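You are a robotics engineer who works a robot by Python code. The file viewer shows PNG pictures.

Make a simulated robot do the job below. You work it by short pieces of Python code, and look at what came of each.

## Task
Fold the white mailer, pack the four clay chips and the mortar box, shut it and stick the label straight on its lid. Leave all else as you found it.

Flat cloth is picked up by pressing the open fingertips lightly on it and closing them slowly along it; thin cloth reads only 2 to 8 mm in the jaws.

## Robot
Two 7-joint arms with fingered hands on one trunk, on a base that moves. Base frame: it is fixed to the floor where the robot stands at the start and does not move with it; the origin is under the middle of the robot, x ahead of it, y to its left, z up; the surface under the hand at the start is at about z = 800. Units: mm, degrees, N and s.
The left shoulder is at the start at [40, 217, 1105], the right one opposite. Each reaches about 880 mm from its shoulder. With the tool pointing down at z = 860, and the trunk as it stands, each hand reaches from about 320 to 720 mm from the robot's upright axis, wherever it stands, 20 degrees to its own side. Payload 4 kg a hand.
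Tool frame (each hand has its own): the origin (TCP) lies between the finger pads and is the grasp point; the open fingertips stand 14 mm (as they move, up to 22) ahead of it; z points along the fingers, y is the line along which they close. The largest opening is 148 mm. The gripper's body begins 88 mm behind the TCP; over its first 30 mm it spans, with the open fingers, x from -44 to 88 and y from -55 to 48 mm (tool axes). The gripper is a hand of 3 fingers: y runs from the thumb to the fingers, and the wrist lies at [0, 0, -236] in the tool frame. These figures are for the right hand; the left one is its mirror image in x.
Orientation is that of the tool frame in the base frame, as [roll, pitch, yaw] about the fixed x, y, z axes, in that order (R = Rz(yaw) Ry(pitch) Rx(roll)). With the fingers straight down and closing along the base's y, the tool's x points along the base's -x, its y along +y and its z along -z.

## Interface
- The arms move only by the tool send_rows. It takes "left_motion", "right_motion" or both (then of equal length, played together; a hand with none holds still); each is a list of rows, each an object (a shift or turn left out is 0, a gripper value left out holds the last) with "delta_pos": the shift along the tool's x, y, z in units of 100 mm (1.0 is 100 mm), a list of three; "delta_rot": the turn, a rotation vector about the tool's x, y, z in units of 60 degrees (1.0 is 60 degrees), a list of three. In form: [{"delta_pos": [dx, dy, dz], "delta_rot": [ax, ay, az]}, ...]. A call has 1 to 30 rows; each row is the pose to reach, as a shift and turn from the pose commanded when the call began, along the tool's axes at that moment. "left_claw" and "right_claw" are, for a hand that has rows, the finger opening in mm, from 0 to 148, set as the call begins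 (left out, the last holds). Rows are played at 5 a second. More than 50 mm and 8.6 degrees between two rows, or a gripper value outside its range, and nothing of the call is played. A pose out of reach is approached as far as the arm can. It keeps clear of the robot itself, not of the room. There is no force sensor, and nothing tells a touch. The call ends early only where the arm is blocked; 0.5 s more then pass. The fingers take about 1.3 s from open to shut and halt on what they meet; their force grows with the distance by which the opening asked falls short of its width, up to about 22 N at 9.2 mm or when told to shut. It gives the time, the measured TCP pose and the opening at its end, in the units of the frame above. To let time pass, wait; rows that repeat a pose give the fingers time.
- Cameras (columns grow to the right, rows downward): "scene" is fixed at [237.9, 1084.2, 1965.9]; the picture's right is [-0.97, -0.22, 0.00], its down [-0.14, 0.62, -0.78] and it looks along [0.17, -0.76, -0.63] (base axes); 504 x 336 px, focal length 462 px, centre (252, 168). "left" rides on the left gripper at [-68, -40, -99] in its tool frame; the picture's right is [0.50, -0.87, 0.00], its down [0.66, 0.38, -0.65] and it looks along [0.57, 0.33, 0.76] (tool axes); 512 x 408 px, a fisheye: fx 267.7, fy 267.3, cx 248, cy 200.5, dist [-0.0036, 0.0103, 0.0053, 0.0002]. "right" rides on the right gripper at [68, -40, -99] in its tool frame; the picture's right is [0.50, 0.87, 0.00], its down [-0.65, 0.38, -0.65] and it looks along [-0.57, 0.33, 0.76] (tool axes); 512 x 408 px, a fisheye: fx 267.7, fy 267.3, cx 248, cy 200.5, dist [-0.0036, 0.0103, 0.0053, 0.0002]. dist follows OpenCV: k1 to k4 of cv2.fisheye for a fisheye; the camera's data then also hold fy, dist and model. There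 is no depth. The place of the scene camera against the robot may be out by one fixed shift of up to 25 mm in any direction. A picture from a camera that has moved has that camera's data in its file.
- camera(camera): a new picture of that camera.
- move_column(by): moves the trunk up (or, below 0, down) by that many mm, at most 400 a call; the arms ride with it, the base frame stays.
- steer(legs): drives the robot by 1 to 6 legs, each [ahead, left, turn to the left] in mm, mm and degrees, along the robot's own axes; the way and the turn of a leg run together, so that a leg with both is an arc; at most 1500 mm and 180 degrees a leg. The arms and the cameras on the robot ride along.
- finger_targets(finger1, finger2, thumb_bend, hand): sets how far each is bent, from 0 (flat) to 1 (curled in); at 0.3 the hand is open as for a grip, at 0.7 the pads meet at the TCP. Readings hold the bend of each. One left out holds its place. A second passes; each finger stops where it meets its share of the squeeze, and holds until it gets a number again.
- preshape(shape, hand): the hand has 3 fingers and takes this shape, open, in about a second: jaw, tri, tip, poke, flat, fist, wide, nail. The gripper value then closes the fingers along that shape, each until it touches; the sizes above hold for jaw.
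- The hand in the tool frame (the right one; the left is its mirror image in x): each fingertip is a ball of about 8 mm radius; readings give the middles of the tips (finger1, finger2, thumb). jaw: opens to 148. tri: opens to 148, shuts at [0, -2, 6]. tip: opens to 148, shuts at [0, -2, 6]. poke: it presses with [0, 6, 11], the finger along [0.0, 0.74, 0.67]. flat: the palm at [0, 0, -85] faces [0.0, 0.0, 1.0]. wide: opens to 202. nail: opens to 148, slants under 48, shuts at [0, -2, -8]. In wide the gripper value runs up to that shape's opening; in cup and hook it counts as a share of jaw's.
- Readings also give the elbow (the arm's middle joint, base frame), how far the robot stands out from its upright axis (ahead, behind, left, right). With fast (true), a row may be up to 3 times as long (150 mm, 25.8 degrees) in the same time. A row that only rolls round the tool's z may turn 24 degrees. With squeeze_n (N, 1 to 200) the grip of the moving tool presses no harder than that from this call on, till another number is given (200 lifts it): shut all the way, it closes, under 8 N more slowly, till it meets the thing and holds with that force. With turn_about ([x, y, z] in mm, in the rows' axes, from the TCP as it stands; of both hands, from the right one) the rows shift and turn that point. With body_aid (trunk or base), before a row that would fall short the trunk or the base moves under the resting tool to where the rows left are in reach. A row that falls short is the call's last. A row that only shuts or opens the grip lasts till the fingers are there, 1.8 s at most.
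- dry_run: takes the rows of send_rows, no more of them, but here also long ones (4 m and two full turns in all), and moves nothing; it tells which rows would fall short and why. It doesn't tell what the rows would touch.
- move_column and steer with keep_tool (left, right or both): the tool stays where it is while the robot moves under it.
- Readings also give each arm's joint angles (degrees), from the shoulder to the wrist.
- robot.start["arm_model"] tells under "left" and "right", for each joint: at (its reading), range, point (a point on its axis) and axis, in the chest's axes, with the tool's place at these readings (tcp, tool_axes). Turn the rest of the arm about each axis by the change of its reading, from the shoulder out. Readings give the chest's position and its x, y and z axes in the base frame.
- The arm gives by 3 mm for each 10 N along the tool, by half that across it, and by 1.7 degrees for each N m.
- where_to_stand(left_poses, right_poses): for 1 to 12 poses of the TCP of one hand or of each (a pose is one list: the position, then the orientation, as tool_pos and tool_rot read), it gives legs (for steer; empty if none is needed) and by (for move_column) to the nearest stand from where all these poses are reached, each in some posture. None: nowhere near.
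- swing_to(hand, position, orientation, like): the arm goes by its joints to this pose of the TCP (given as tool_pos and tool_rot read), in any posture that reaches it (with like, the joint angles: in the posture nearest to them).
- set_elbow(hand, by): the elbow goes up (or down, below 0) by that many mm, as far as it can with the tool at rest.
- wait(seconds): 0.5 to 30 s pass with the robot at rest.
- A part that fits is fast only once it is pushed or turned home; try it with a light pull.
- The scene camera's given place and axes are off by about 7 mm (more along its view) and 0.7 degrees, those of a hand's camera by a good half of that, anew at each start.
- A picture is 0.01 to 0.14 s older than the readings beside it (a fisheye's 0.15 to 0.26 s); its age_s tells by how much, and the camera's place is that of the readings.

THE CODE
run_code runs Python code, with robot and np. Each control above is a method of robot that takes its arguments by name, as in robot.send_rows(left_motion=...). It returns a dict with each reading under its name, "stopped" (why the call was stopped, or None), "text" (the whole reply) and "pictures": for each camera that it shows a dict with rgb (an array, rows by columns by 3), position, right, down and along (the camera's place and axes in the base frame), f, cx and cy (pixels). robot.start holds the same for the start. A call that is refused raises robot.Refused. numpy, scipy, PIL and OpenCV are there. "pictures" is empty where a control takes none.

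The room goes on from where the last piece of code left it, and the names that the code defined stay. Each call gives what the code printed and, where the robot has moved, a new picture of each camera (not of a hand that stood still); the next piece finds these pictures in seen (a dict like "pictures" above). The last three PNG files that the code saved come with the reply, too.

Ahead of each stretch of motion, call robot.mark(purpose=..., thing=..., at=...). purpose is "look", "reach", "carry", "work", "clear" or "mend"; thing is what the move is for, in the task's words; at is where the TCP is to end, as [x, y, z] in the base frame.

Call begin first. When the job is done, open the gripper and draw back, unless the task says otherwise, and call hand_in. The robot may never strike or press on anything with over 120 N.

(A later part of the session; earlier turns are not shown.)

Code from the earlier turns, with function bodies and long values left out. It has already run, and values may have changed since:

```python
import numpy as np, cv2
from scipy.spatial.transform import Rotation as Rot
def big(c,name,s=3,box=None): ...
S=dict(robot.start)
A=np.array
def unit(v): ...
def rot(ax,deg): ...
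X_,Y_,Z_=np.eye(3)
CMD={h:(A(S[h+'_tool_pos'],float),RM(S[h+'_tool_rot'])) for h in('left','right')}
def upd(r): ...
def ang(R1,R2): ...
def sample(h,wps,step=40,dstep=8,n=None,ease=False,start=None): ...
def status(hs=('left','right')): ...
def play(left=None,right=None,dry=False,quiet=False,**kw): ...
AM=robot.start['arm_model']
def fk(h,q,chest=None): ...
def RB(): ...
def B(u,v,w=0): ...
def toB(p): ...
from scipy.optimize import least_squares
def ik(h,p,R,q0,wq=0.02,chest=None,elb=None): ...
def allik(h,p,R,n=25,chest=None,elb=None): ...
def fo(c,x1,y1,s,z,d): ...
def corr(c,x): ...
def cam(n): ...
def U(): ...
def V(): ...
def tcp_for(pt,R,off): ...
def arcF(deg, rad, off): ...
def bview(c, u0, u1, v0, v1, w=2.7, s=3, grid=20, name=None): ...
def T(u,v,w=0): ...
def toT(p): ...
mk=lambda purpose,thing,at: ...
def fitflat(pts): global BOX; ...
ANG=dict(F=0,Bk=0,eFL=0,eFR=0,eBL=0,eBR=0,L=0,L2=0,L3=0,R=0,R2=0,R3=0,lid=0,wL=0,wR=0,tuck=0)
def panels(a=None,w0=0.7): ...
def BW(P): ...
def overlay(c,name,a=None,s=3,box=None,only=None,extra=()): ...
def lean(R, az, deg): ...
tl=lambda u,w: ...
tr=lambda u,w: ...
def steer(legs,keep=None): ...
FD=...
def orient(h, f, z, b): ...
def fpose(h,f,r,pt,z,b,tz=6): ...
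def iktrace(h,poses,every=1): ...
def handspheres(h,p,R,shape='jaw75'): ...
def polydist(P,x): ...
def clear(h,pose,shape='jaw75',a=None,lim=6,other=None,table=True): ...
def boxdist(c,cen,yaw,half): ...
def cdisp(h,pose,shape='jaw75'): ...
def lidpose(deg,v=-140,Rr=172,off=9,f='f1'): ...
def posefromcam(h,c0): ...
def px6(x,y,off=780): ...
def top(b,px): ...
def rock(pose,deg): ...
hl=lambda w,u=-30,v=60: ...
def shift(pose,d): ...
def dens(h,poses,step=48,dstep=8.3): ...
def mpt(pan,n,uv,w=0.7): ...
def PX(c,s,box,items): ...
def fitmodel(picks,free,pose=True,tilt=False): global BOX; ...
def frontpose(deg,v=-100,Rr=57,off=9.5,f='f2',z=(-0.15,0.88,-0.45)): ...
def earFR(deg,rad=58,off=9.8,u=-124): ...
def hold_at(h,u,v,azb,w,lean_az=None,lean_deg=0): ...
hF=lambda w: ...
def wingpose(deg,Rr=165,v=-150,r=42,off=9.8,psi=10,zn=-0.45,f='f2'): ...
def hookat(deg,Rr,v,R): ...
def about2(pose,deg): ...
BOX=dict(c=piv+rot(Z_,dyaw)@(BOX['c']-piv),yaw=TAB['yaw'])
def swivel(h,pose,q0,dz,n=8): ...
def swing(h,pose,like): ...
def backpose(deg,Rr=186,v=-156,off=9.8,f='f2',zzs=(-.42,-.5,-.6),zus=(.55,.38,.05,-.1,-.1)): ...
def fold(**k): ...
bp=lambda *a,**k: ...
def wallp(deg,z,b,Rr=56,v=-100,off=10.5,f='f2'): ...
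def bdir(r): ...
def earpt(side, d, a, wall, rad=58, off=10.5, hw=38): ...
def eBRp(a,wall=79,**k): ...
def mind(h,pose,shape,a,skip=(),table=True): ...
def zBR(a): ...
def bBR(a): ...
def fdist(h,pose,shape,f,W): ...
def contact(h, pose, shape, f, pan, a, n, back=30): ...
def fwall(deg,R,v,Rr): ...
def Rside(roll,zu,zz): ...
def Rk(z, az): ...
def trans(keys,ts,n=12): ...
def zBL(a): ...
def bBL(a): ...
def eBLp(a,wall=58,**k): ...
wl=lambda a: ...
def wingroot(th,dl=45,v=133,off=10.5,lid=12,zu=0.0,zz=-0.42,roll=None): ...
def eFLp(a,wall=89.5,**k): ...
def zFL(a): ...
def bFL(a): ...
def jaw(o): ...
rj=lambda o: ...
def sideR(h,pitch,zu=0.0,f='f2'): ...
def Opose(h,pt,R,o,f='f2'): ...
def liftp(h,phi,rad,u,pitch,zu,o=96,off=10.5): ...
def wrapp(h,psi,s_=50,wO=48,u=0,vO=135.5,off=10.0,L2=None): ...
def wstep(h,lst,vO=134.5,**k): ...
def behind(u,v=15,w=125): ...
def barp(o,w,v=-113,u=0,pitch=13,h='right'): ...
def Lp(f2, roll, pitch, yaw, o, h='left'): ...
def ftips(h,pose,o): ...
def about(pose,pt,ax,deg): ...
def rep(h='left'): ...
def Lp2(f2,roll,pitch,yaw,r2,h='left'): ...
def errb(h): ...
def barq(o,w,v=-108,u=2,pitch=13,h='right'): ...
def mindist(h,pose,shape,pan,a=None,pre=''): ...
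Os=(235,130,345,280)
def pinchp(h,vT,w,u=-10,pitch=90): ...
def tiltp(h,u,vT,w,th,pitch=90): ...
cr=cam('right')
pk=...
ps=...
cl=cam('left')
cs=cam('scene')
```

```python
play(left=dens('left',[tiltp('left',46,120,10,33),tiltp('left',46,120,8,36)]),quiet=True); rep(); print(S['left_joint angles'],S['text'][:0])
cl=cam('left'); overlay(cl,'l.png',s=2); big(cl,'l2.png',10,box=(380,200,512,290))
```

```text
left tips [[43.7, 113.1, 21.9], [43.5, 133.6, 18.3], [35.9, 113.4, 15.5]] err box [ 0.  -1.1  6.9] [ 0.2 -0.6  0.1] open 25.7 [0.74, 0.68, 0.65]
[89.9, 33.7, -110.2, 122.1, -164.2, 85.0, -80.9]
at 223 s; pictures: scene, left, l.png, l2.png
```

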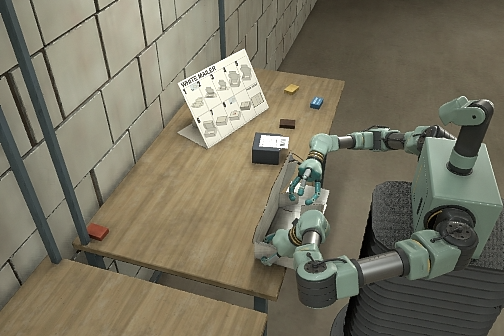

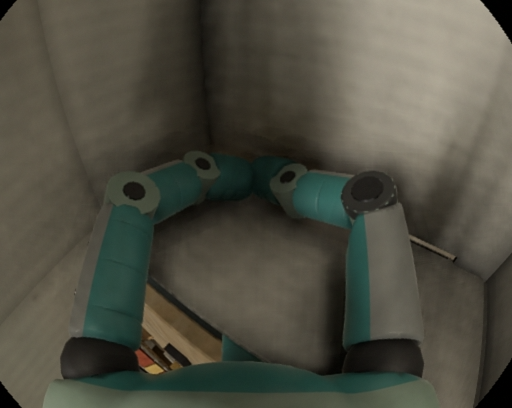

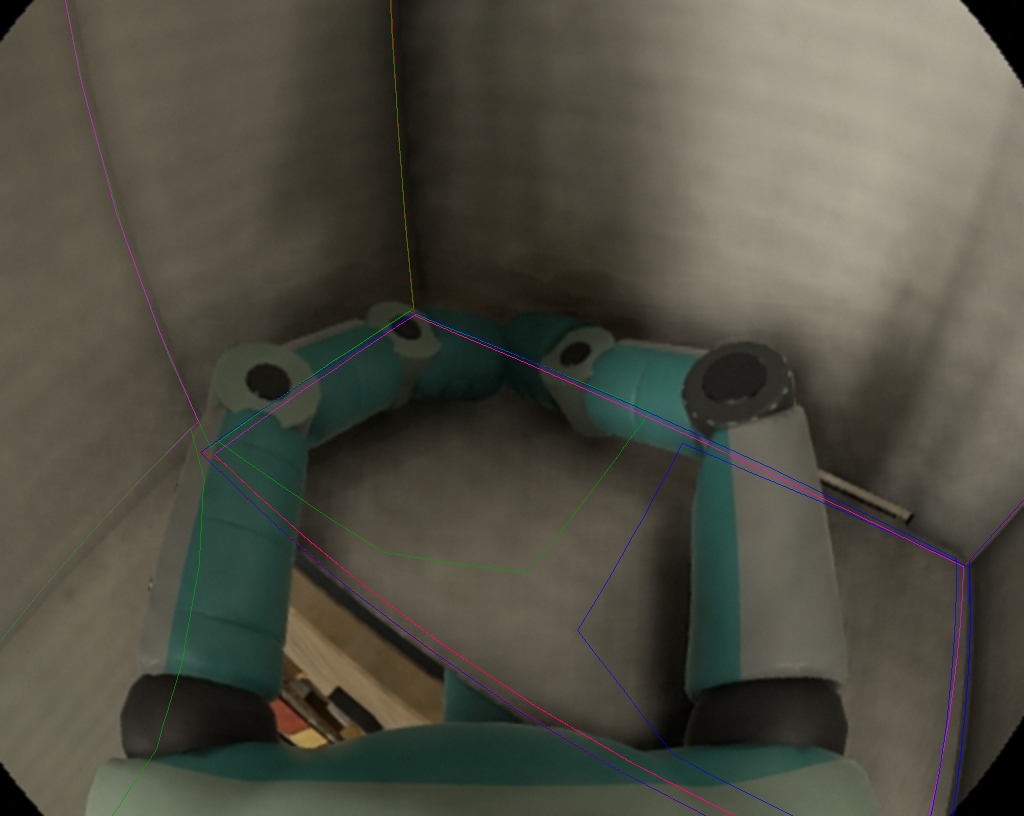

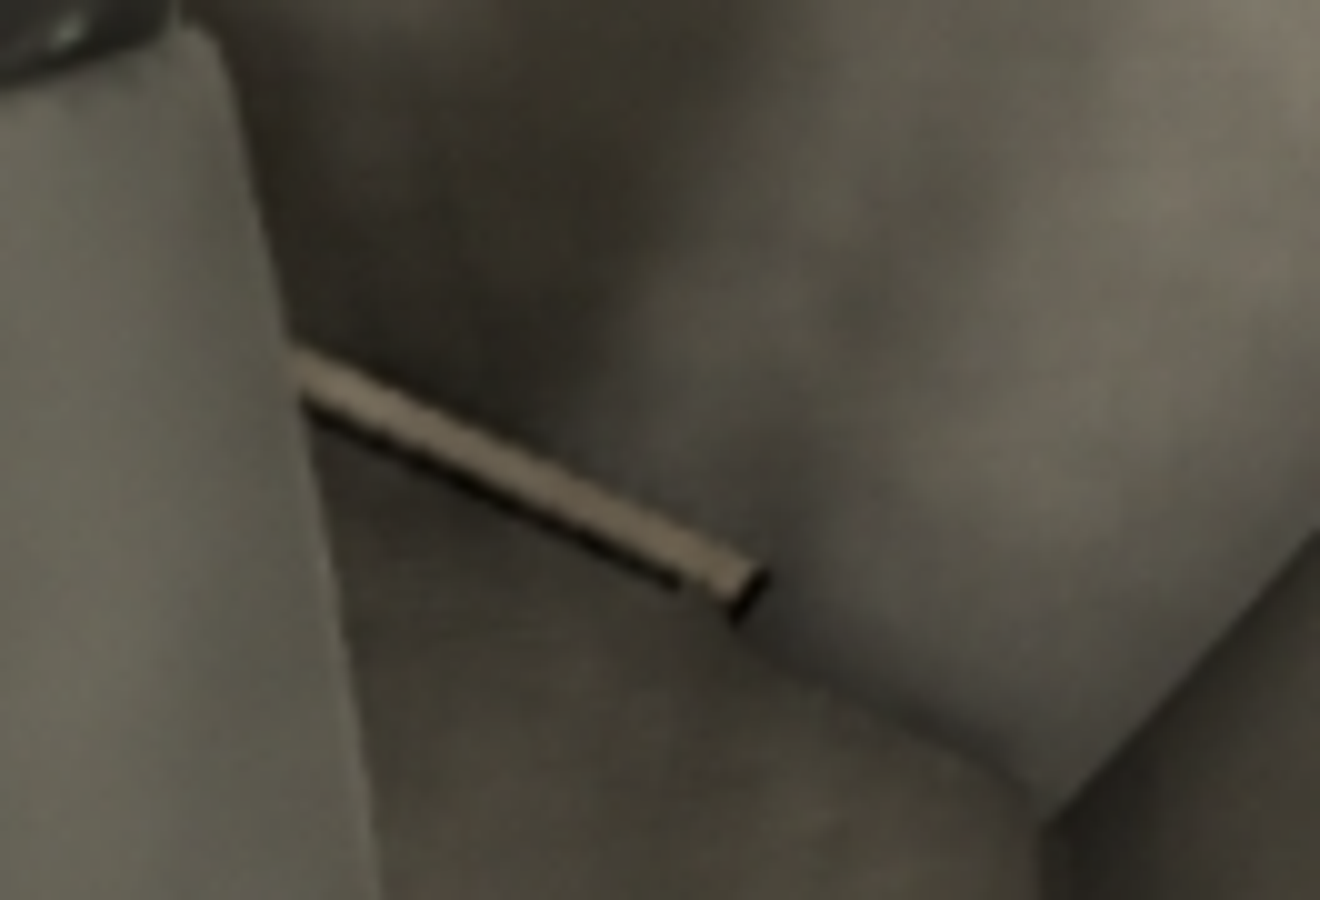

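```python
ps=dens('left',[tiltp('left',46,120,4,37),tiltp('left',46,120,0,38)])
r=play(ps,dry=True)
if r['text'].startswith('every'):
    play(left=ps,quiet=True); rep(); print(S['left_joint angles'])
cl=cam('left'); overlay(cl,'l.png',a=dict(L2=90,L3=88),s=2); big(cl,'l2.png',10,box=(380,200,512,290))
```

```text
every row is in reach
left fingertips at the last pose, as now bent (base frame): [[400.0, 119.0, 809.0], [404.0, 138.0, 805.0], [393.0, 121.0, 801.0]]
left tips [[44.6, 112.2, 21.0], [46.4, 132.5, 17.7], [36.6, 112.4, 13.3]] err box [ 0.8 -2.1 13. ] [ 0.2  0.7 -0. ] open 26.1 [0.74, 0.69, 0.65]
[114.3, 16.2, -145.8, 122.4, -161.5, 57.9, -38.5]
at 225 s; pictures: scene, l.png, l2.png
```

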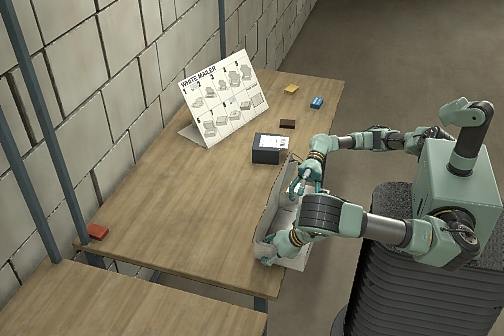

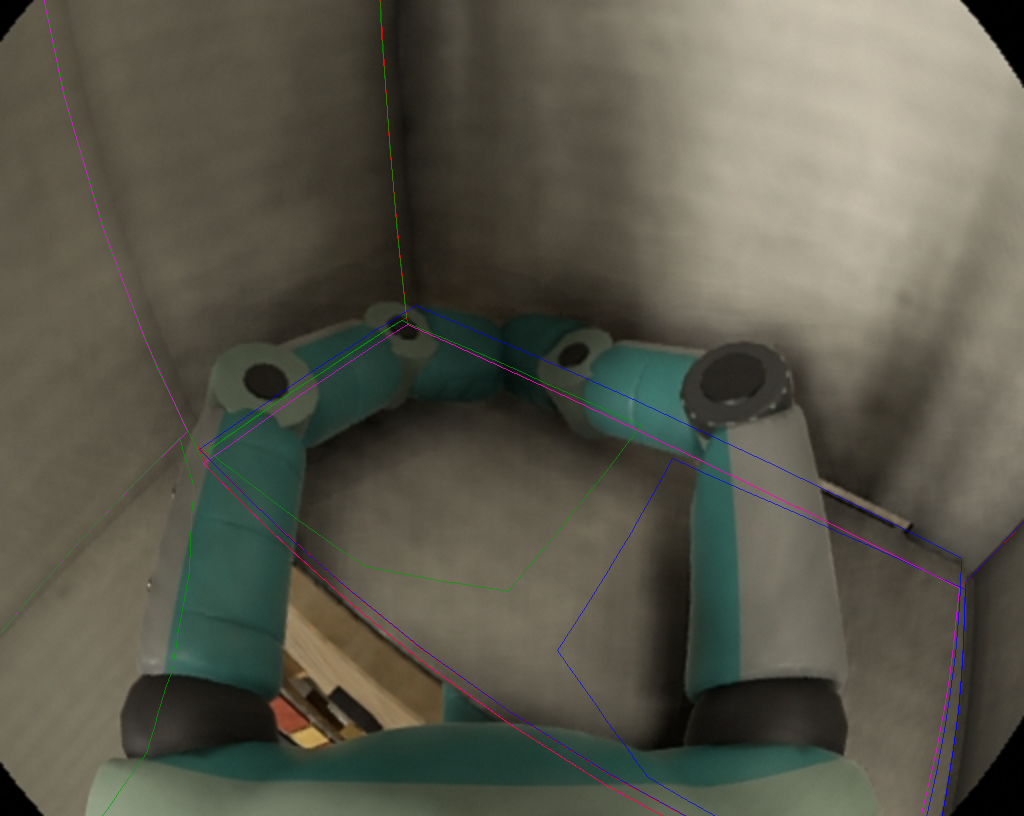

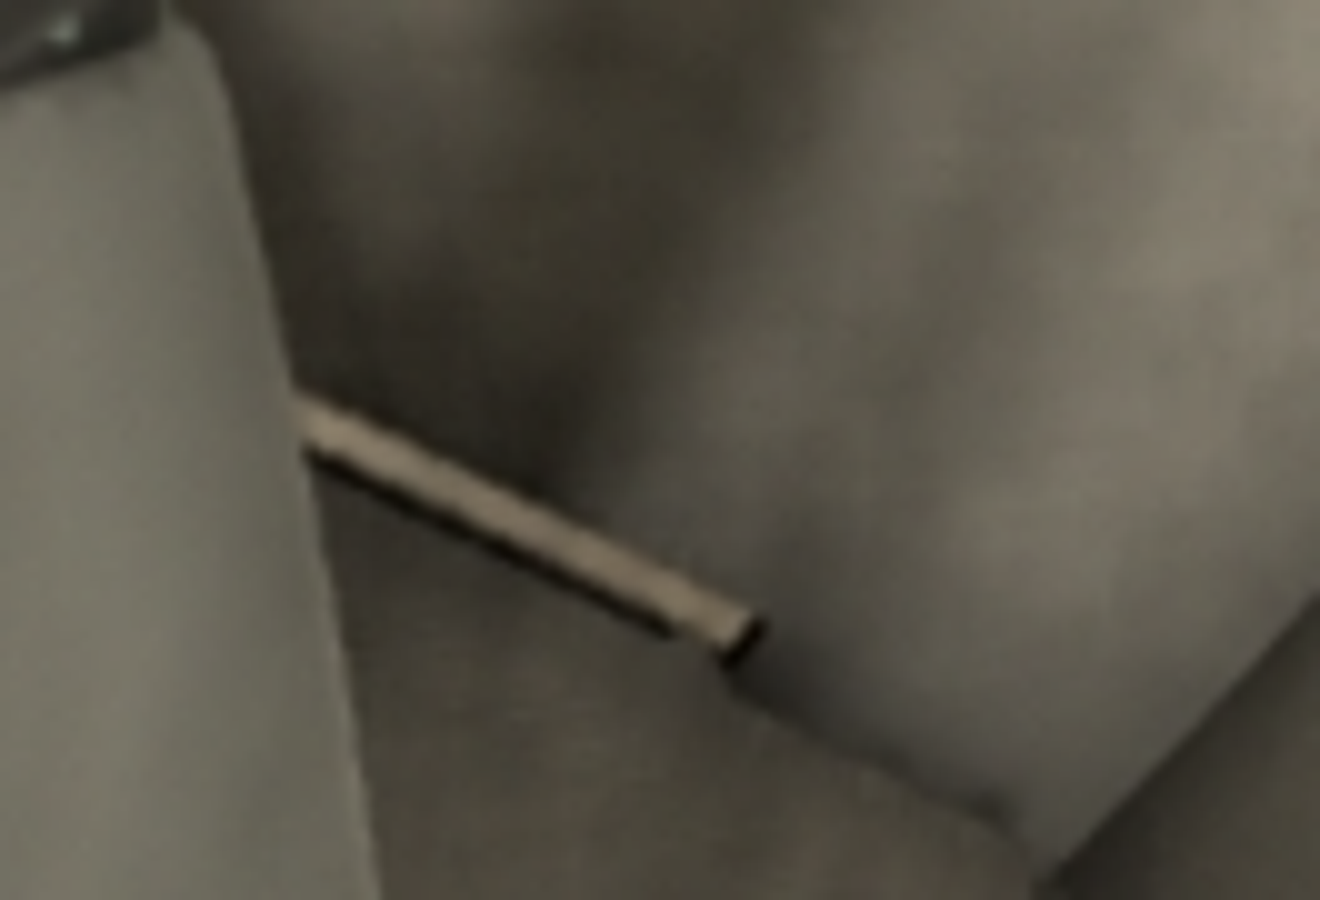

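```python
ps=dens('left',[tiltp('left',46,120,-5,38)])
r=play(ps,dry=True)
if r['text'].startswith('every'):
    play(left=ps,quiet=True); rep(); print(S['left_joint angles']); print([l for l in S['text'].split('\n') if 'click' in l.lower() or 'heard' in l.lower()])
cl=cam('left'); overlay(cl,'l.png',a=dict(L2=90,L3=88),s=2); big(cl,'l2.png',10,box=(380,200,512,290))
```

```text
left hand would fall short: row 1 (row 1: joint 3, 5 at its end (1 is at the shoulder); short by 6.0 mm and 1.0 degrees; another posture of the arm reaches the last pose; with body_aid the robot looks for a place from which the rows are in reach)
left fingertips at the last pose, as now bent (base frame): [[401.0, 119.0, 804.0], [405.0, 138.0, 801.0], [393.0, 120.0, 796.0]]
at 225 s; pictures: scene, l.png, l2.png
```

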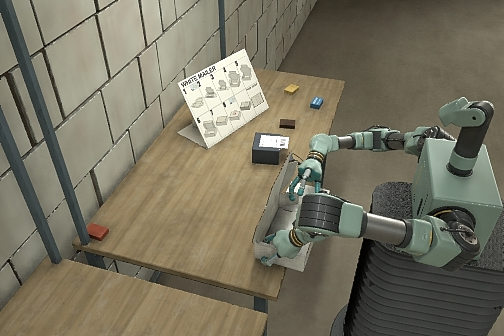

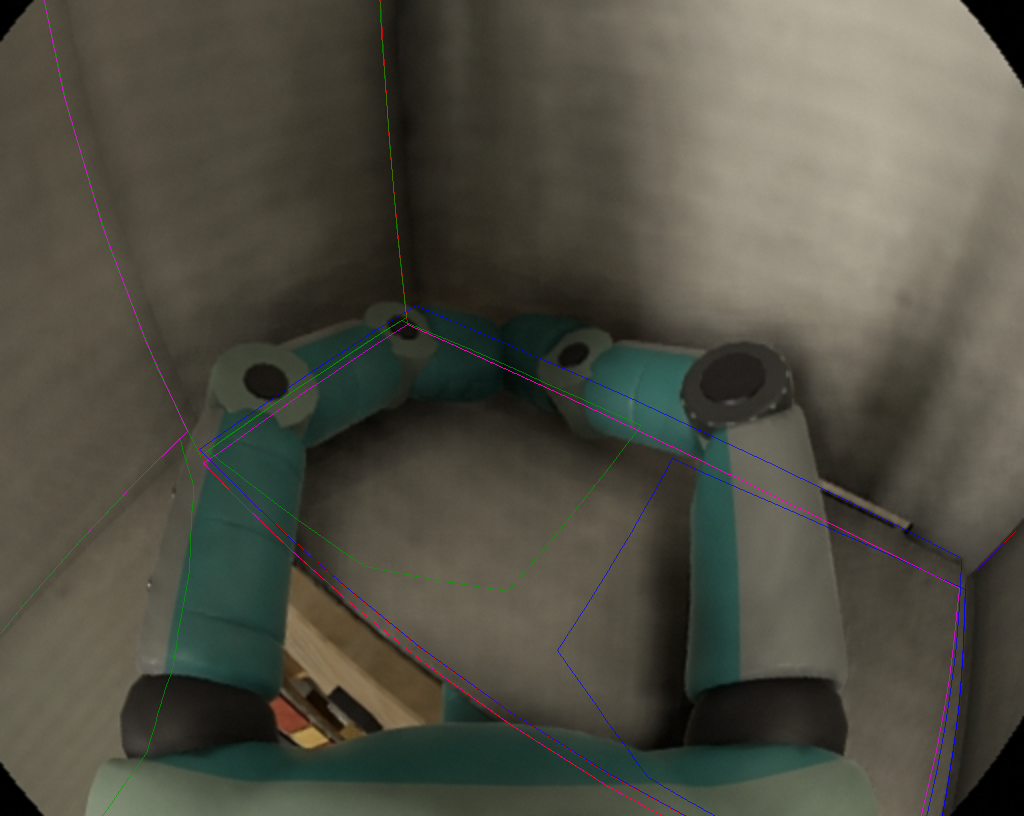

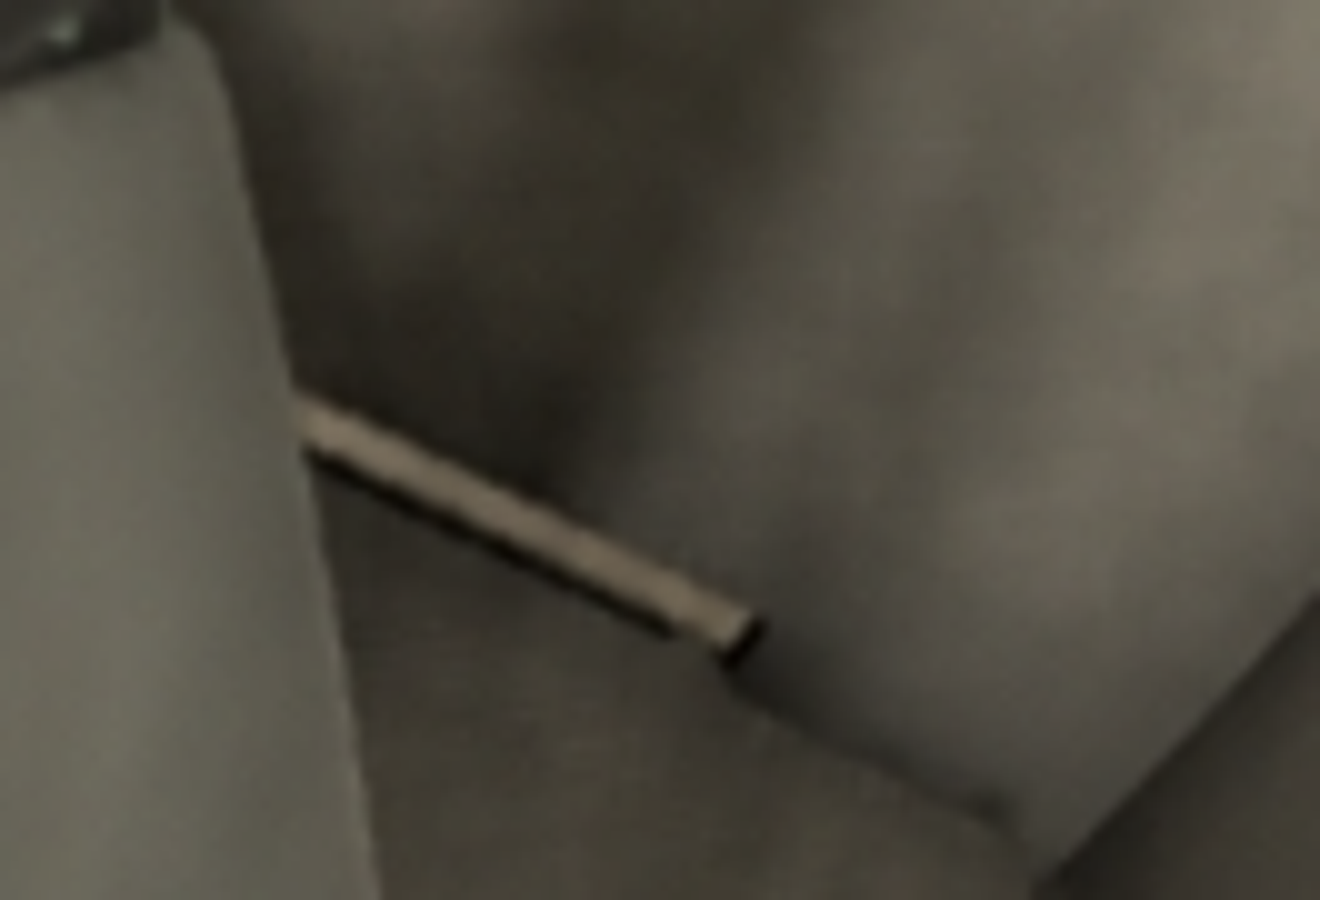

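```python
ps=dens('left',[tiltp('left',46,119.5,8,35),tiltp('left',45,119.5,14,29),tiltp('left',45,119.5,17,22)])
pr_=sample('right',[shift(CMD['right'],RB()@A([3,0,8]))],n=len(ps))
r=play(ps,pr_,dry=True)
if r['text'].startswith('every'):
    mk('clear','white mailer: left wall',tiltp('left',30,117,36,14)[0])
    play(ps,pr_,quiet=True); rep(); print(S['left_joint angles'])
    play(left=dens('left',[tiltp('left',42,118,26,19),tiltp('left',30,117,38,14)]),left_claw=46,quiet=True); rep(); rep('right'); print(S['left_joint angles'])
cl=cam('left'); overlay(cl,'l.png',a=dict(L2=90,L3=88),s=2); big(cl,'l2.png',4,box=(150,110,512,330))
```

```text
every row is in reach
left fingertips at the last pose, as now bent (base frame): [[402.0, 119.0, 827.0], [406.0, 137.0, 823.0], [392.0, 120.0, 821.0]]
right fingertips at the last pose, as now bent (base frame): [[350.0, -101.0, 874.0], [299.0, -93.0, 875.0], [326.0, -83.0, 917.0]]
left tips [[46.5, 113.5, 27.5], [47.9, 132.3, 23.6], [37.0, 112.9, 20.2]] err box [ 2.7 -0.8  2.2] [ 0.  -0.5  0.1] open 25.2 [0.74, 0.69, 0.65]
[117.3, 16.4, -143.1, 112.7, -122.8, 44.3, -65.2]
left tips [[39.1, 109.1, 47.3], [27.5, 133.9, 44.1], [12.1, 107.3, 39.2]] err box [0.2 0.8 1.5] [-0.2 -0.   0.1] open 37.4 [0.69, 0.67, 0.6]
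right tips [[22.2, -110.0, 76.7], [-28.4, -109.2, 76.8], [-3.5, -95.7, 119.8]] err box [-0.1  2.4  3.8] [-0.  -0.5 -0.2] open 43.0 [0.58, 0.58, 0.59]
[118.6, 18.7, -138.4, 109.4, -102.7, 49.5, -86.5]
at 228 s; pictures: scene, left, l.png, l2.png
```

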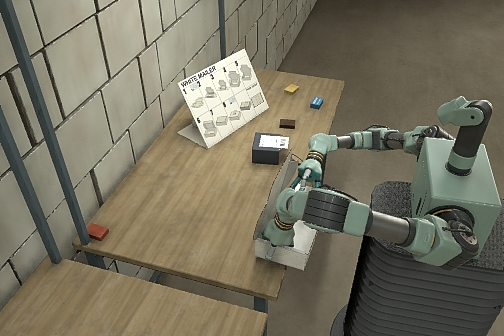

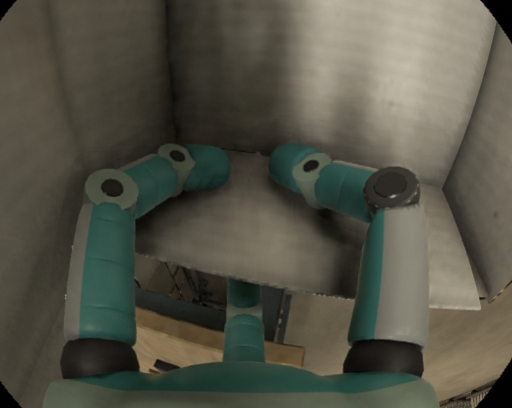

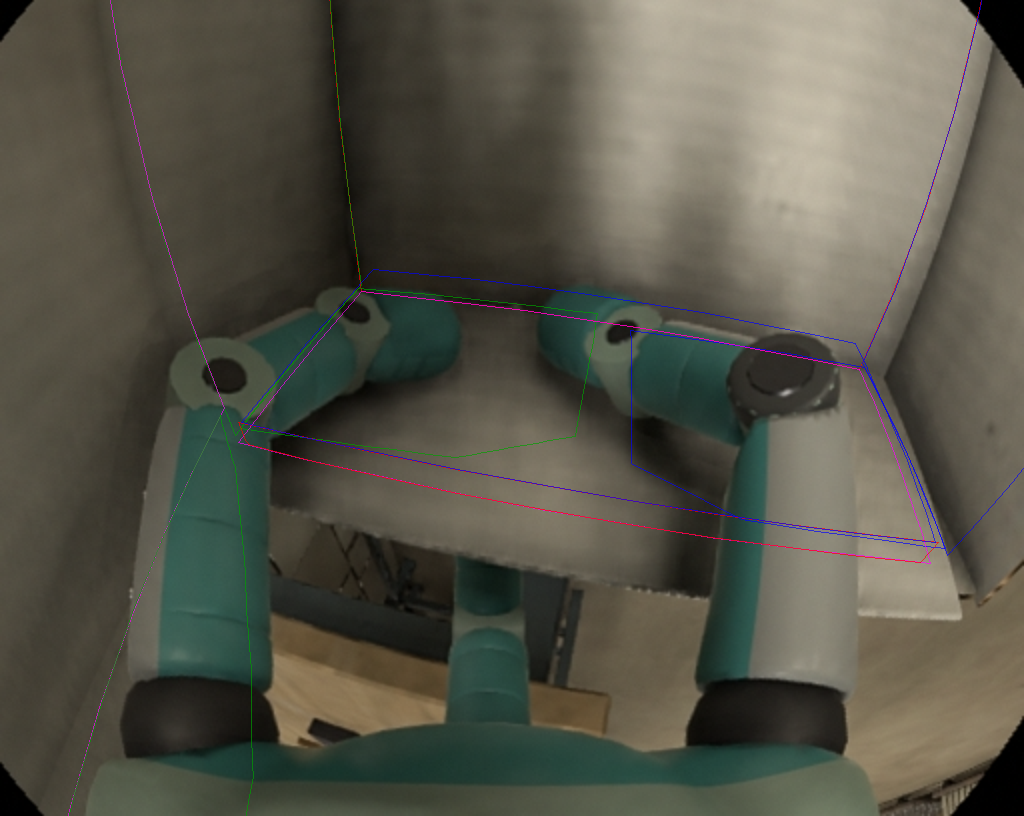

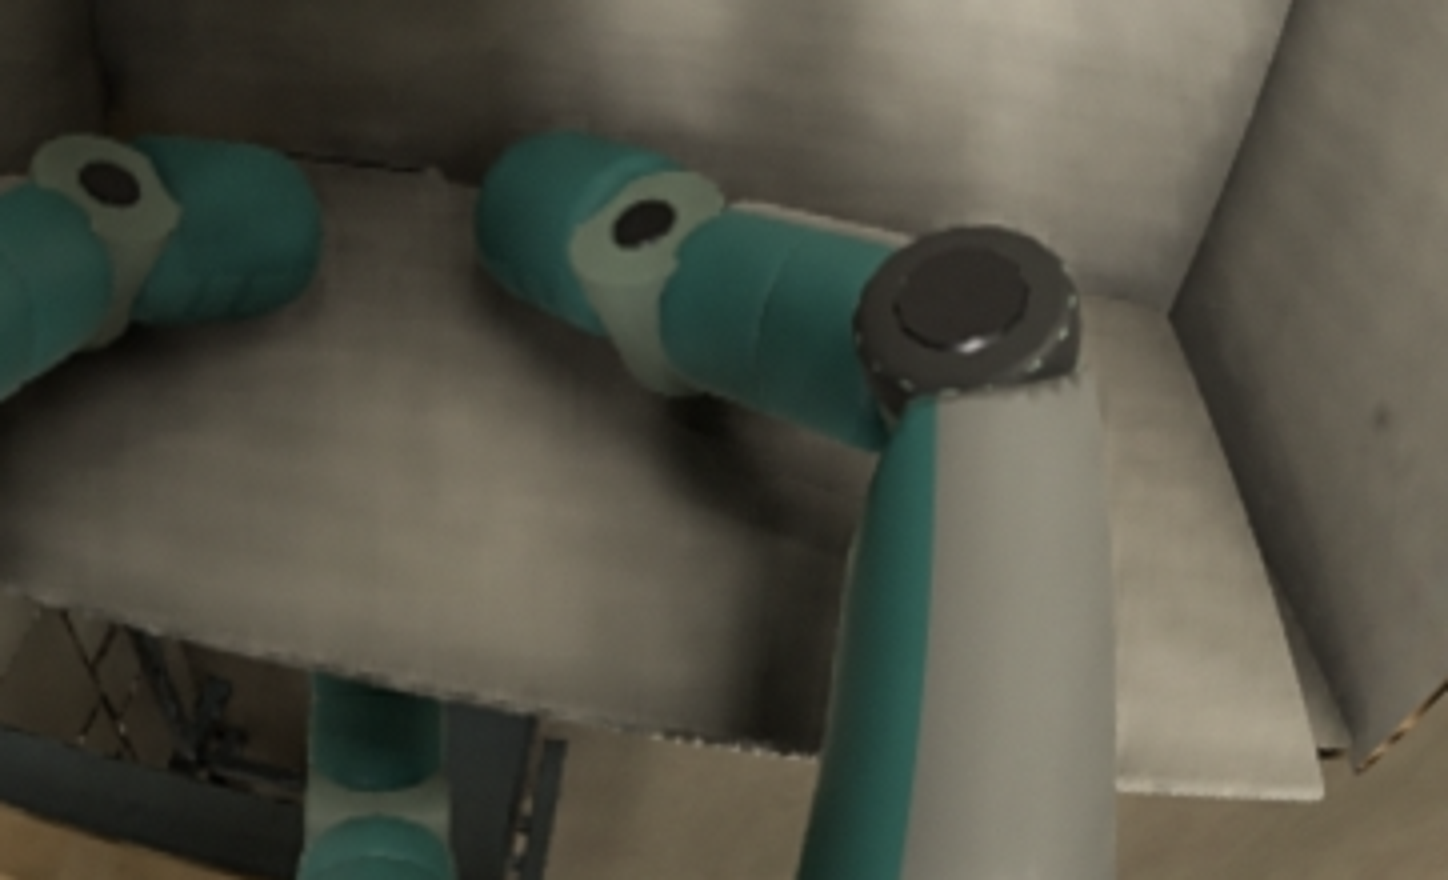

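```python
print([k for k in S]); print(S['text'])
cl=cam('left'); cs=cam('scene'); big(cs,'s.png',8,box=Os); big(cl,'l.png',10,box=(200,130,330,200))
```

```text
['stopped', 'text', 't', 'left_tool_pos', 'left_tool_rot', 'left_opening', 'left_shape', 'left_bend', 'left_fingertips', 'left_joint angles', 'left_elbow', 'right_tool_pos', 'right_tool_rot', 'right_opening', 'right_shape', 'right_bend', 'right_fingertips', 'right_joint angles', 'right_elbow', 'trunk travel left (down, up)', 'robot x, y, heading', 'stands out', 'chest position', 'chest axes', 'pictures', 'arm_model', "left joints allow a turn about the tool's z of", "right joints allow a turn about the tool's z of"]
t: 228.0
left_tool_pos: [387.2, 123.9, 845.3]
left_tool_rot: [167.9, 7.1, 111.1]
left_opening: 37.4
left_shape: jaw
left_bend: [0.69, 0.67, 0.6]
left_fingertips: [[-12.8, 4.7, 0.6], [14.7, 6.8, 0.8], [-0.2, -20.6, 1.9]]
left_joint angles: [118.6, 18.7, -138.4, 109.4, -102.7, 49.5, -86.5]
left_elbow: [231.8, 323.5, 1253.8]
right_tool_pos: [322.7, -97.5, 892.9]
right_tool_rot: [-108.0, -0.5, -8.5]
right_opening: 43.0
right_shape: jaw
right_bend: [0.58, 0.58, 0.59]
right_fingertips: [[25.1, 15.4, 5.7], [-25.5, 14.7, 6.2], [-0.3, -30.2, 5.9]]
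right_joint angles: [32.1, 50.9, -35.6, 112.6, -83.7, 59.7, -69.8]
right_elbow: [65.5, -479.2, 914.1]
left joints allow a turn about the tool's z of: [80.0, -300.0]
trunk travel left (down, up): [-276.0, 230.0]
robot x, y, heading: [-126.9, 10.1, 0.4]
stands out: [560.0, 276.0, 387.0, 571.0]
chest position: [-122.8, 8.9, 1104.4]
chest axes: [[1.0, 0.0032, -0.0037], [-0.0032, 1.0, 0.0006], [0.0037, -0.0006, 1.0]]
at 228 s; pictures: s.png, l.png
```

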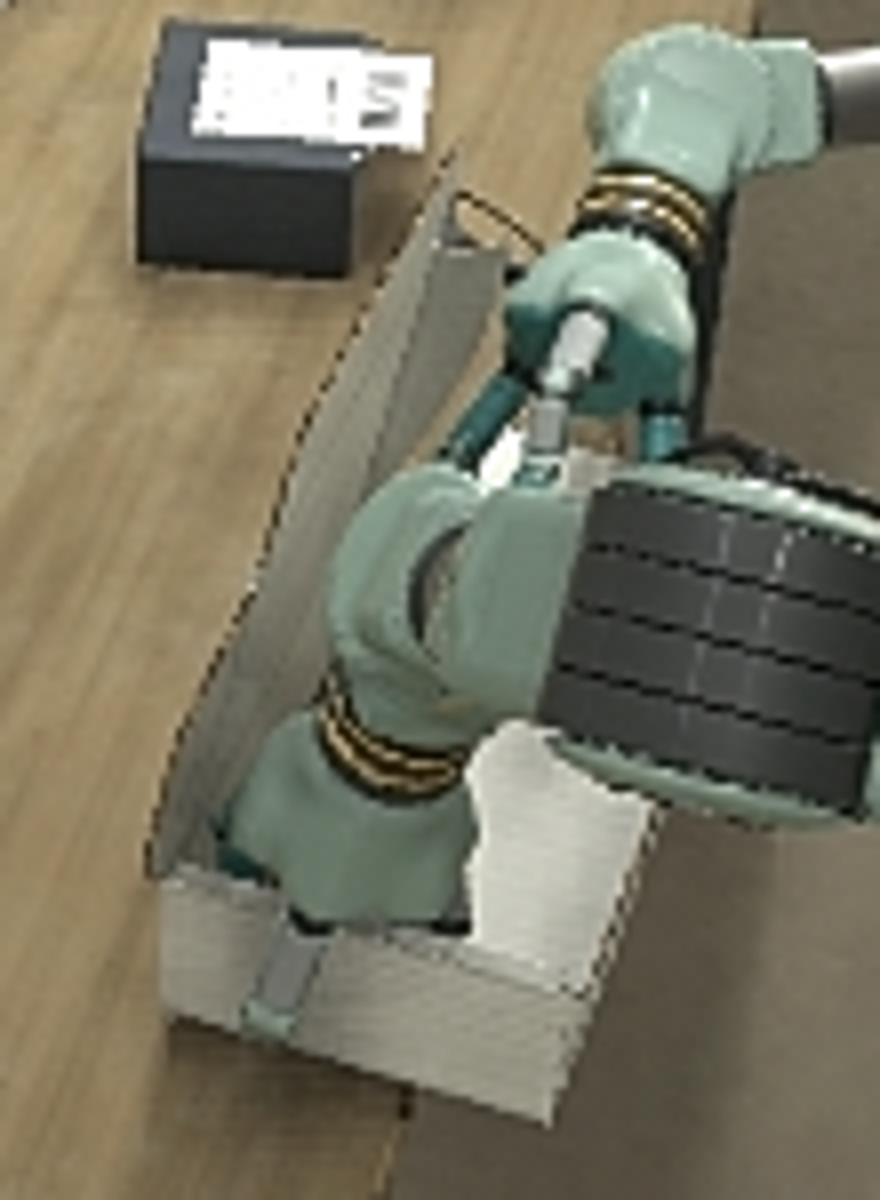

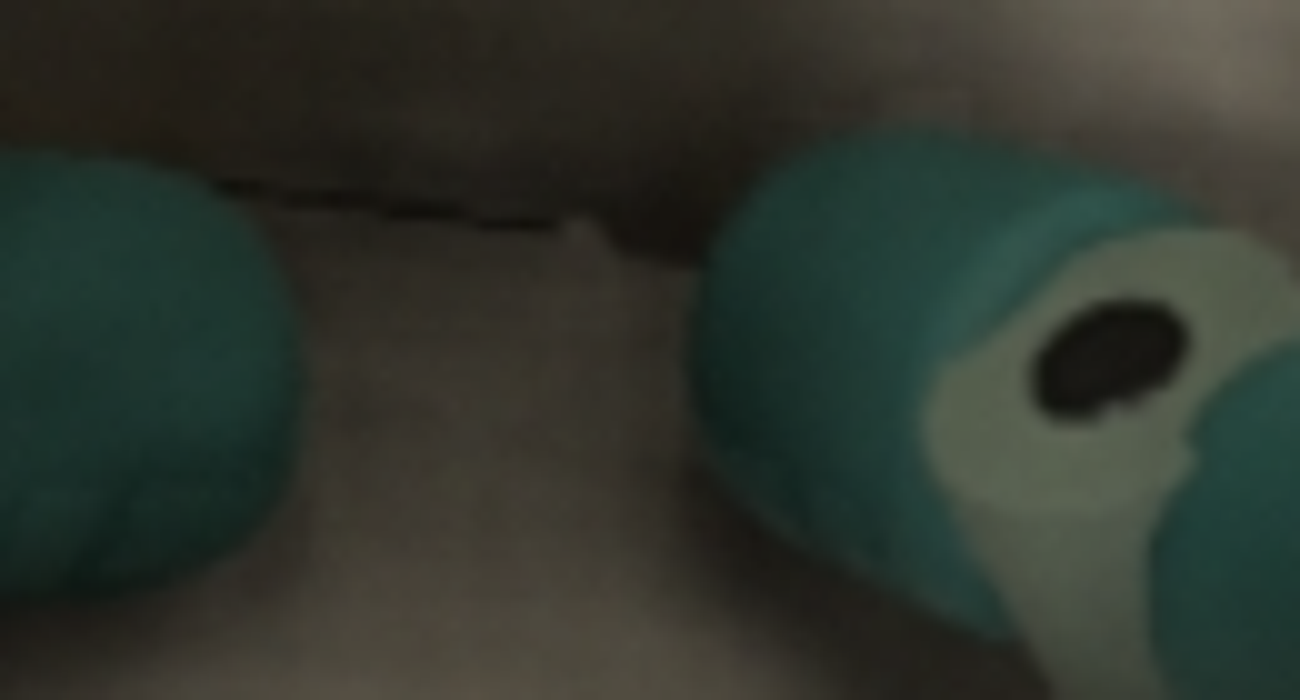

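```python
ch=A(S['chest position'])
def margin(h,q):
    r=A(AM[h]['range']); return np.minimum(q-r[:,0],r[:,1]-q)
def bestq(h,pose,chest,q0,n=6):
    lo=A(AM[h]['range'])[:,0]; hi=A(AM[h]['range'])[:,1]
    def f(q):
        pp,RR,pts=fk(h,q,chest); m=np.minimum(q-lo,hi-q)
        return np.r_[pp-pose[0],3*np.degrees(Rot.from_matrix(pose[1].T@RR).as_rotvec()),0.03*np.maximum(0,35-m)]
    s=least_squares(f,np.clip(q0,lo+1,hi-1),bounds=(lo,hi),max_nfev=100)
    return s.x,np.linalg.norm(s.fun[:6]),margin(h,s.x).min()
q0=A(S['left_joint angles'],float)
for d in [(0,0,0),(0,0,80),(0,0,150),(0,0,-80),(-60,0,0),(-100,0,0),(-60,0,80),(0,-60,0),(0,60,0)]:
    print(d,bestq('left',tiltp('left',46,120,2,44),ch+A(d),q0))
for th,pi in[(44,85),(44,80)]: print(th,pi,bestq('left',tiltp('left',46,120,2,th,pi),ch,q0))
allik('left',*tiltp('left',46,120,2,44));
```

```text
(0, 0, 0) (array([ 107.6,   20.9, -138.4,  121.6, -164. ,   67. ,  -48.7]), np.float64(17.045619853484297), np.float64(5.021888682676945e-09))
(0, 0, 80) (array([ 100.2,   14.1, -144.1,  111.9, -164. ,   61.4,  -42.4]), np.float64(30.73332525418767), np.float64(2.842170943040401e-14))
(0, 0, 150) (array([  91.8,    9.7, -147. ,  101.5, -164. ,   57.6,  -39.6]), np.float64(38.96307730054688), np.float64(1.9895196601282805e-13))
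(0, 0, -80) (array([ 109.2,   29.9, -125.8,  129. , -164. ,   78.1,  -62.5]), np.float64(0.06976813798946314), np.float64(1.6768808563938364e-12))
(-60, 0, 0) (array([ 103.4,   22.9, -135. ,  111.1, -164. ,   61.1,  -53.8]), np.float64(4.958861010197941), np.float64(6.218670023372397e-11))
(-100, 0, 0) (array([  92. ,   28.4, -118.1,  102.8, -162.9,   64.6,  -73.5]), np.float64(0.022244278565042762), np.float64(1.0588750638472106))
(-60, 0, 80) (array([  95.1,   18.8, -137.6,  101.4, -164. ,   55.8,  -51.1]), np.float64(17.520632208250152), np.float64(6.0538241086760536e-12))
(0, -60, 0) (array([  98.6,   40.7, -125.2,  123.1, -164. ,   67.8,  -71.3]), np.float64(18.951059505356227), np.float64(1.4210854715202004e-13))
(0, 60, 0) (array([ 111.6,    3.6, -145.1,  119. , -164. ,   65.5,  -30.5]), np.float64(9.172636747288875), np.float64(2.4371615836571436e-10))
44 85 (array([  97. ,   34.1, -123.1,  121.6, -164. ,   66.9,  -67.2]), np.float64(17.591622179104863), np.float64(5.4711790653527714e-11))
44 80 (array([  81.6,   43.2, -103.9,  121.6, -164. ,   66.9,  -84.4]), np.float64(13.608764649607151), np.float64(3.808509063674137e-12))
[  32.1   22.2  -41.   124.5   53.2 -119.2  111.7] elbow [113.7 347.1 824.8]
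[  44.3   31.5  -58.7  124.6   55.5 -111.9  125.1] elbow [148.8 396.1 883.8]
[ 70.   37.1 -92.1 124.6  54.7 -97.3 143.9] elbow [200.9 423.9 998.7]
[  24.6   11.8  -28.2  124.6  143.3  123.3 -167.4] elbow [ 85.4 288.1 788.8]
[ 18.4  -5.1 -12.4 124.6 132.7 123.9 169. ] elbow [ 53.8 187.8 770. ]
[ 16.7 -20.   -0.1 124.6 127.1 119.8 152.5] elbow [ 39.3 101.9 785.3]
[  85.3   34.5 -111.8  124.6   52.2  -88.2  154.9] elbow [ 225.4  411.2 1068.5]
at 228 s; pictures: none, as the robot has not moved
```

```python
def tipp(h,u,vT,w,th,yaw=0,pitch=90):
    s=1 if h=='left' else -1
    R=rot(RB()@Y_,-th)@rot(Z_,s*yaw)@sideR(h,pitch); return (B(u,s*vT,w)-R@(Z_*6),R)
def ft(h,pose,rs):
    return {f:np.round(toB(pose[0]+pose[1]@(unit(d)*rs[f]+Z_*6)),0).tolist() for f,d in FD[h].items()}
rs=dict(f1=68,f2=16,th=16); sh={'f1':jaw(121),'f2':jaw(16),'th':jaw(16)}
ANG.update(L2=62,L3=116)
seq=[tipp('left',14,118,44,22),tipp('left',-2,118,50,33),tipp('left',-2,119,50,35,15),tipp('left',-2,120,50,35,30),tipp('left',-2,120,52,28,30),tipp('left',-2,120,40,22,30)]
for p in seq: print(ft('left',p,rs),clear('left',p,sh,lim=4))
iktrace('left',seq); play(dens('left',seq),dry=True)
```

```text
{'f1': [69.0, 84.0, 66.0], 'f2': [14.0, 134.0, 44.0], 'th': [1.0, 110.0, 39.0]} thtip/L3:-2 th2/L3:-1 f2tip/L:-1 thtip/eBL:2 f22/L:3 f2tip/eBL:3 f1tip/Bk:4
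{'f1': [47.0, 84.0, 82.0], 'f2': [-2.0, 134.0, 50.0], 'th': [-14.0, 110.0, 42.0]} thtip/L3:-2 f2tip/L:-1 th2/L3:-0 thtip/eFL:3 f22/L:3 f2tip/eFL:3
{'f1': [52.0, 101.0, 88.0], 'f2': [-5.0, 134.0, 48.0], 'th': [-11.0, 108.0, 44.0]} f2tip/L:-0 thtip/L3:0 f2tip/eFL:3 th2/L3:3 f22/L:3
{'f1': [54.0, 120.0, 89.0], 'f2': [-9.0, 134.0, 45.0], 'th': [-9.0, 106.0, 45.0]} f2tip/L:-1 thtip/L3:2 f2tip/eFL:2 f22/L:3 f1tip/L3:3 f1tip/L2:3
{'f1': [58.0, 120.0, 84.0], 'f2': [-9.0, 134.0, 48.0], 'th': [-9.0, 106.0, 48.0]} f1tip/L3:-2 f1tip/L2:-2 f2tip/L:-1 thtip/L3:2 f2tip/eFL:2 f12/L3:2 f12/L2:2 f1tip/L:2 f22/L:3
{'f1': [61.0, 120.0, 65.0], 'f2': [-9.0, 134.0, 37.0], 'th': [-9.0, 106.0, 37.0]} f12/L2:-8 f12/L3:-8 f1tip/L3:-7 f1tip/eBL:-7 f12/eBL:-7 f12/L:-4 f1tip/L:-4 f2tip/L:-1 f1tip/L2:-0 thtip/L3:1 f2tip/eFL:2 f22/L:3 f11/L2:4 f11/L3:4
0 e0.1 [ 118.4   21.5 -137.   119.4 -124.2   53.2  -68.8] elb [ 226.5  342.6 1251.4] wr [-76.4 118.  268.2]
1 e0.1 [ 115.7   24.5 -135.6  131.3 -152.    66.8  -53.4] elb [ 227.   359.9 1234.5] wr [-133.5  118.   252.8]
2 e0.0 [ 112.2   27.2 -131.8  132.7 -156.7   73.1  -41.7] elb [ 228.3  374.6 1213.5] wr [-140.6  119.   248. ]
3 e0.0 [ 109.1   29.7 -127.6  132.7 -157.2   76.8  -31.7] elb [ 227.5  387.6 1195.9] wr [-140.6  120.   248. ]
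4 e0.0 [ 110.5   29.9 -125.2  127.9 -142.5   71.9  -39.7] elb [ 224.5  388.6 1204.3] wr [-115.6  120.   265.4]
5 e0.0 [ 109.5   29.3 -124.4  122.9 -132.6   69.3  -46.6] elb [ 227.8  384.7 1199.8] wr [-92.6 120.  264.1]
every row is in reach
left fingertips at the last pose, as now bent (base frame): [[367.0, 127.0, 851.0], [348.0, 146.0, 842.0], [343.0, 114.0, 841.0]]
at 228 s; pictures: scene
```

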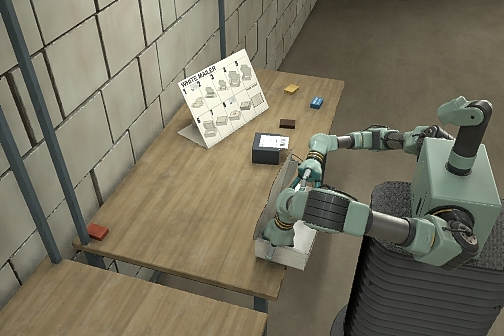

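```python
mk('mend','white mailer: left wall, tabs not in yet',seq[1][0])
upd(robot.finger_targets(finger1=0.64,finger2=0.55,thumb_bend=0.63,hand='left')); rep()
ps=dens('left',[tipp('left',22,118,41,18),tipp('left',10,118,46,25),tipp('left',-2,118,50,33)])
pr_=[shift(CMD['right'],RB()@A([0,0,-7]))]
play(ps,pr_,quiet=True); rep(); rep('right')
cl=cam('left'); overlay(cl,'l.png',s=2); cs=cam('scene'); overlay(cs,'s.png',s=8,box=Os,only=['base','L'])
```

```text
left tips [[45.8, 104.5, 50.1], [27.6, 155.4, 45.2], [8.3, 104.2, 37.2]] err box [0.4 0.7 1.7] [ 0.  -0.1  0.3] open 24.9 [0.65, 0.55, 0.59]
left tips [[8.5, 105.3, 65.6], [-6.9, 156.1, 54.8], [-17.0, 108.8, 39.7]] err box [-0.6  0.5  0.6] [-0.2 -0.3  0.1] open 20.6 [0.65, 0.55, 0.64]
right tips [[21.8, -110.1, 77.6], [-27.5, -109.8, 71.6], [-3.4, -96.1, 115.0]] err box [0.5 1.8 6.1] [-0.4 -1.6 -0.5] open 42.1 [0.6, 0.58, 0.59]
at 231 s; pictures: scene, right, left, l.png, s.png
```

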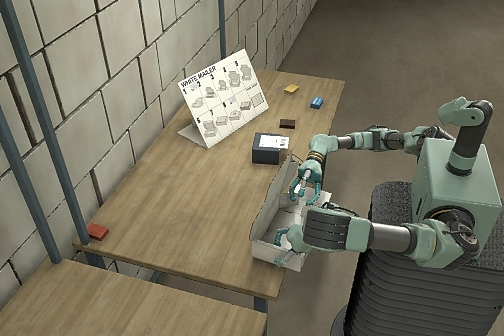

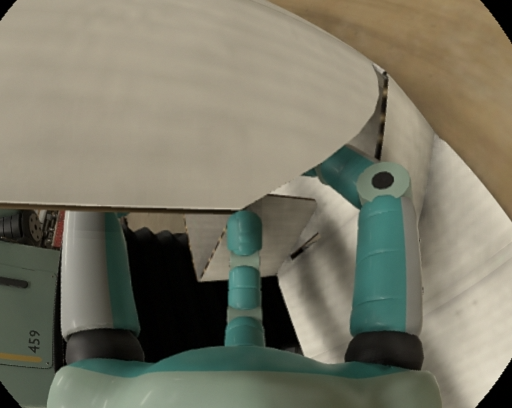

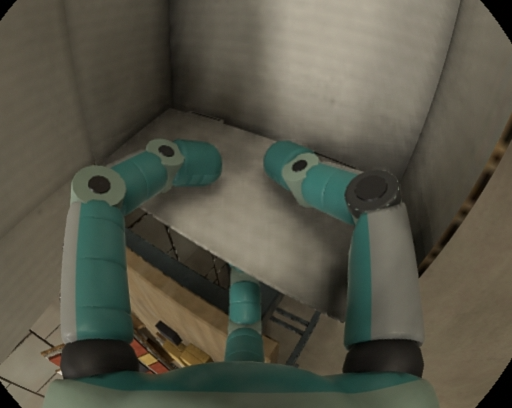

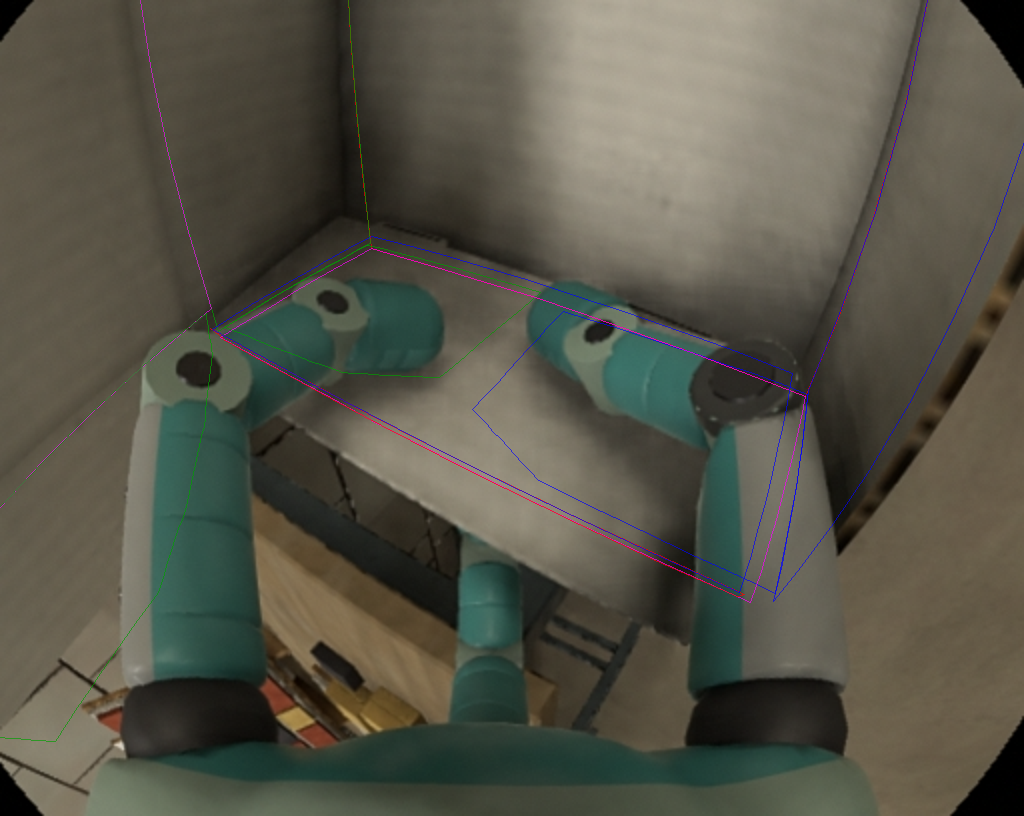

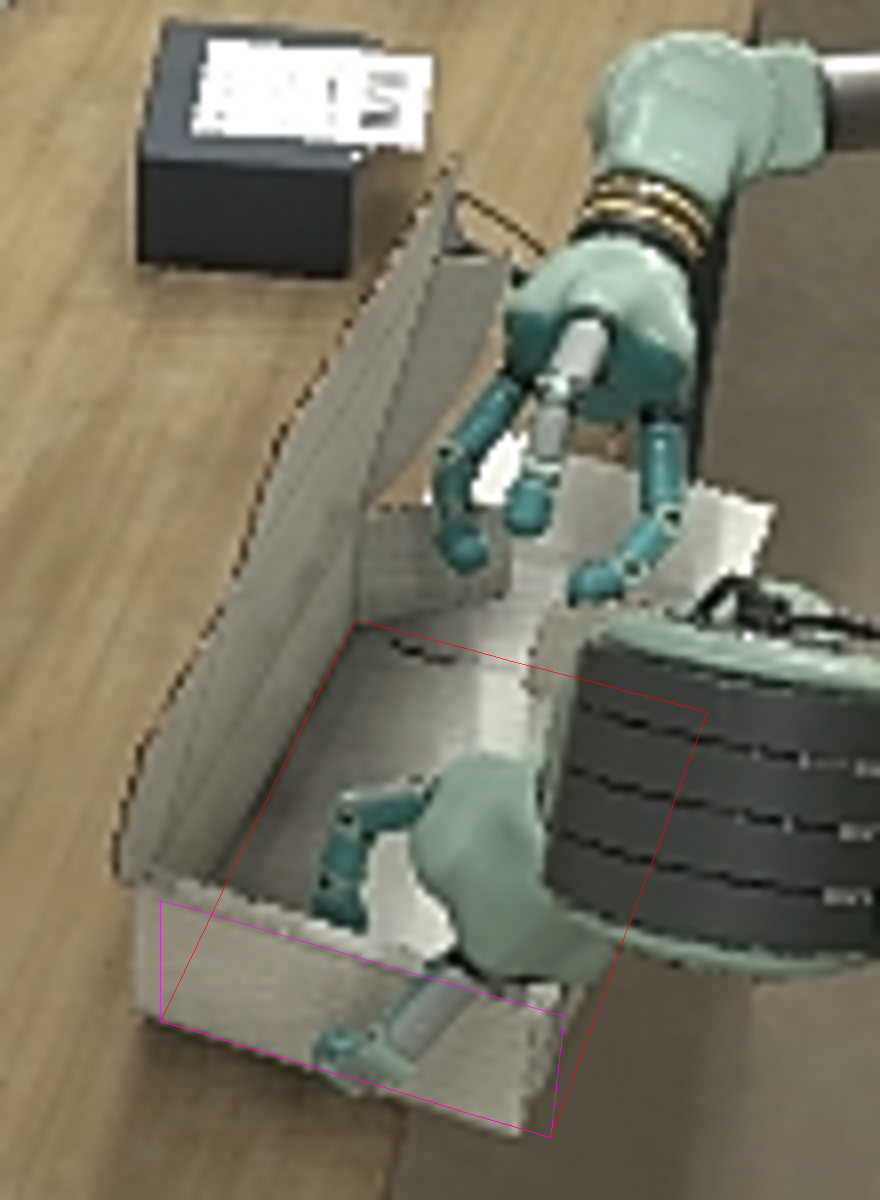

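```python
cr=cam('right'); big(cr,'r.png',4,box=(170,40,470,340)); big(cl,'l.png',3)
```

```text
at 231 s; pictures: r.png, l.png
```

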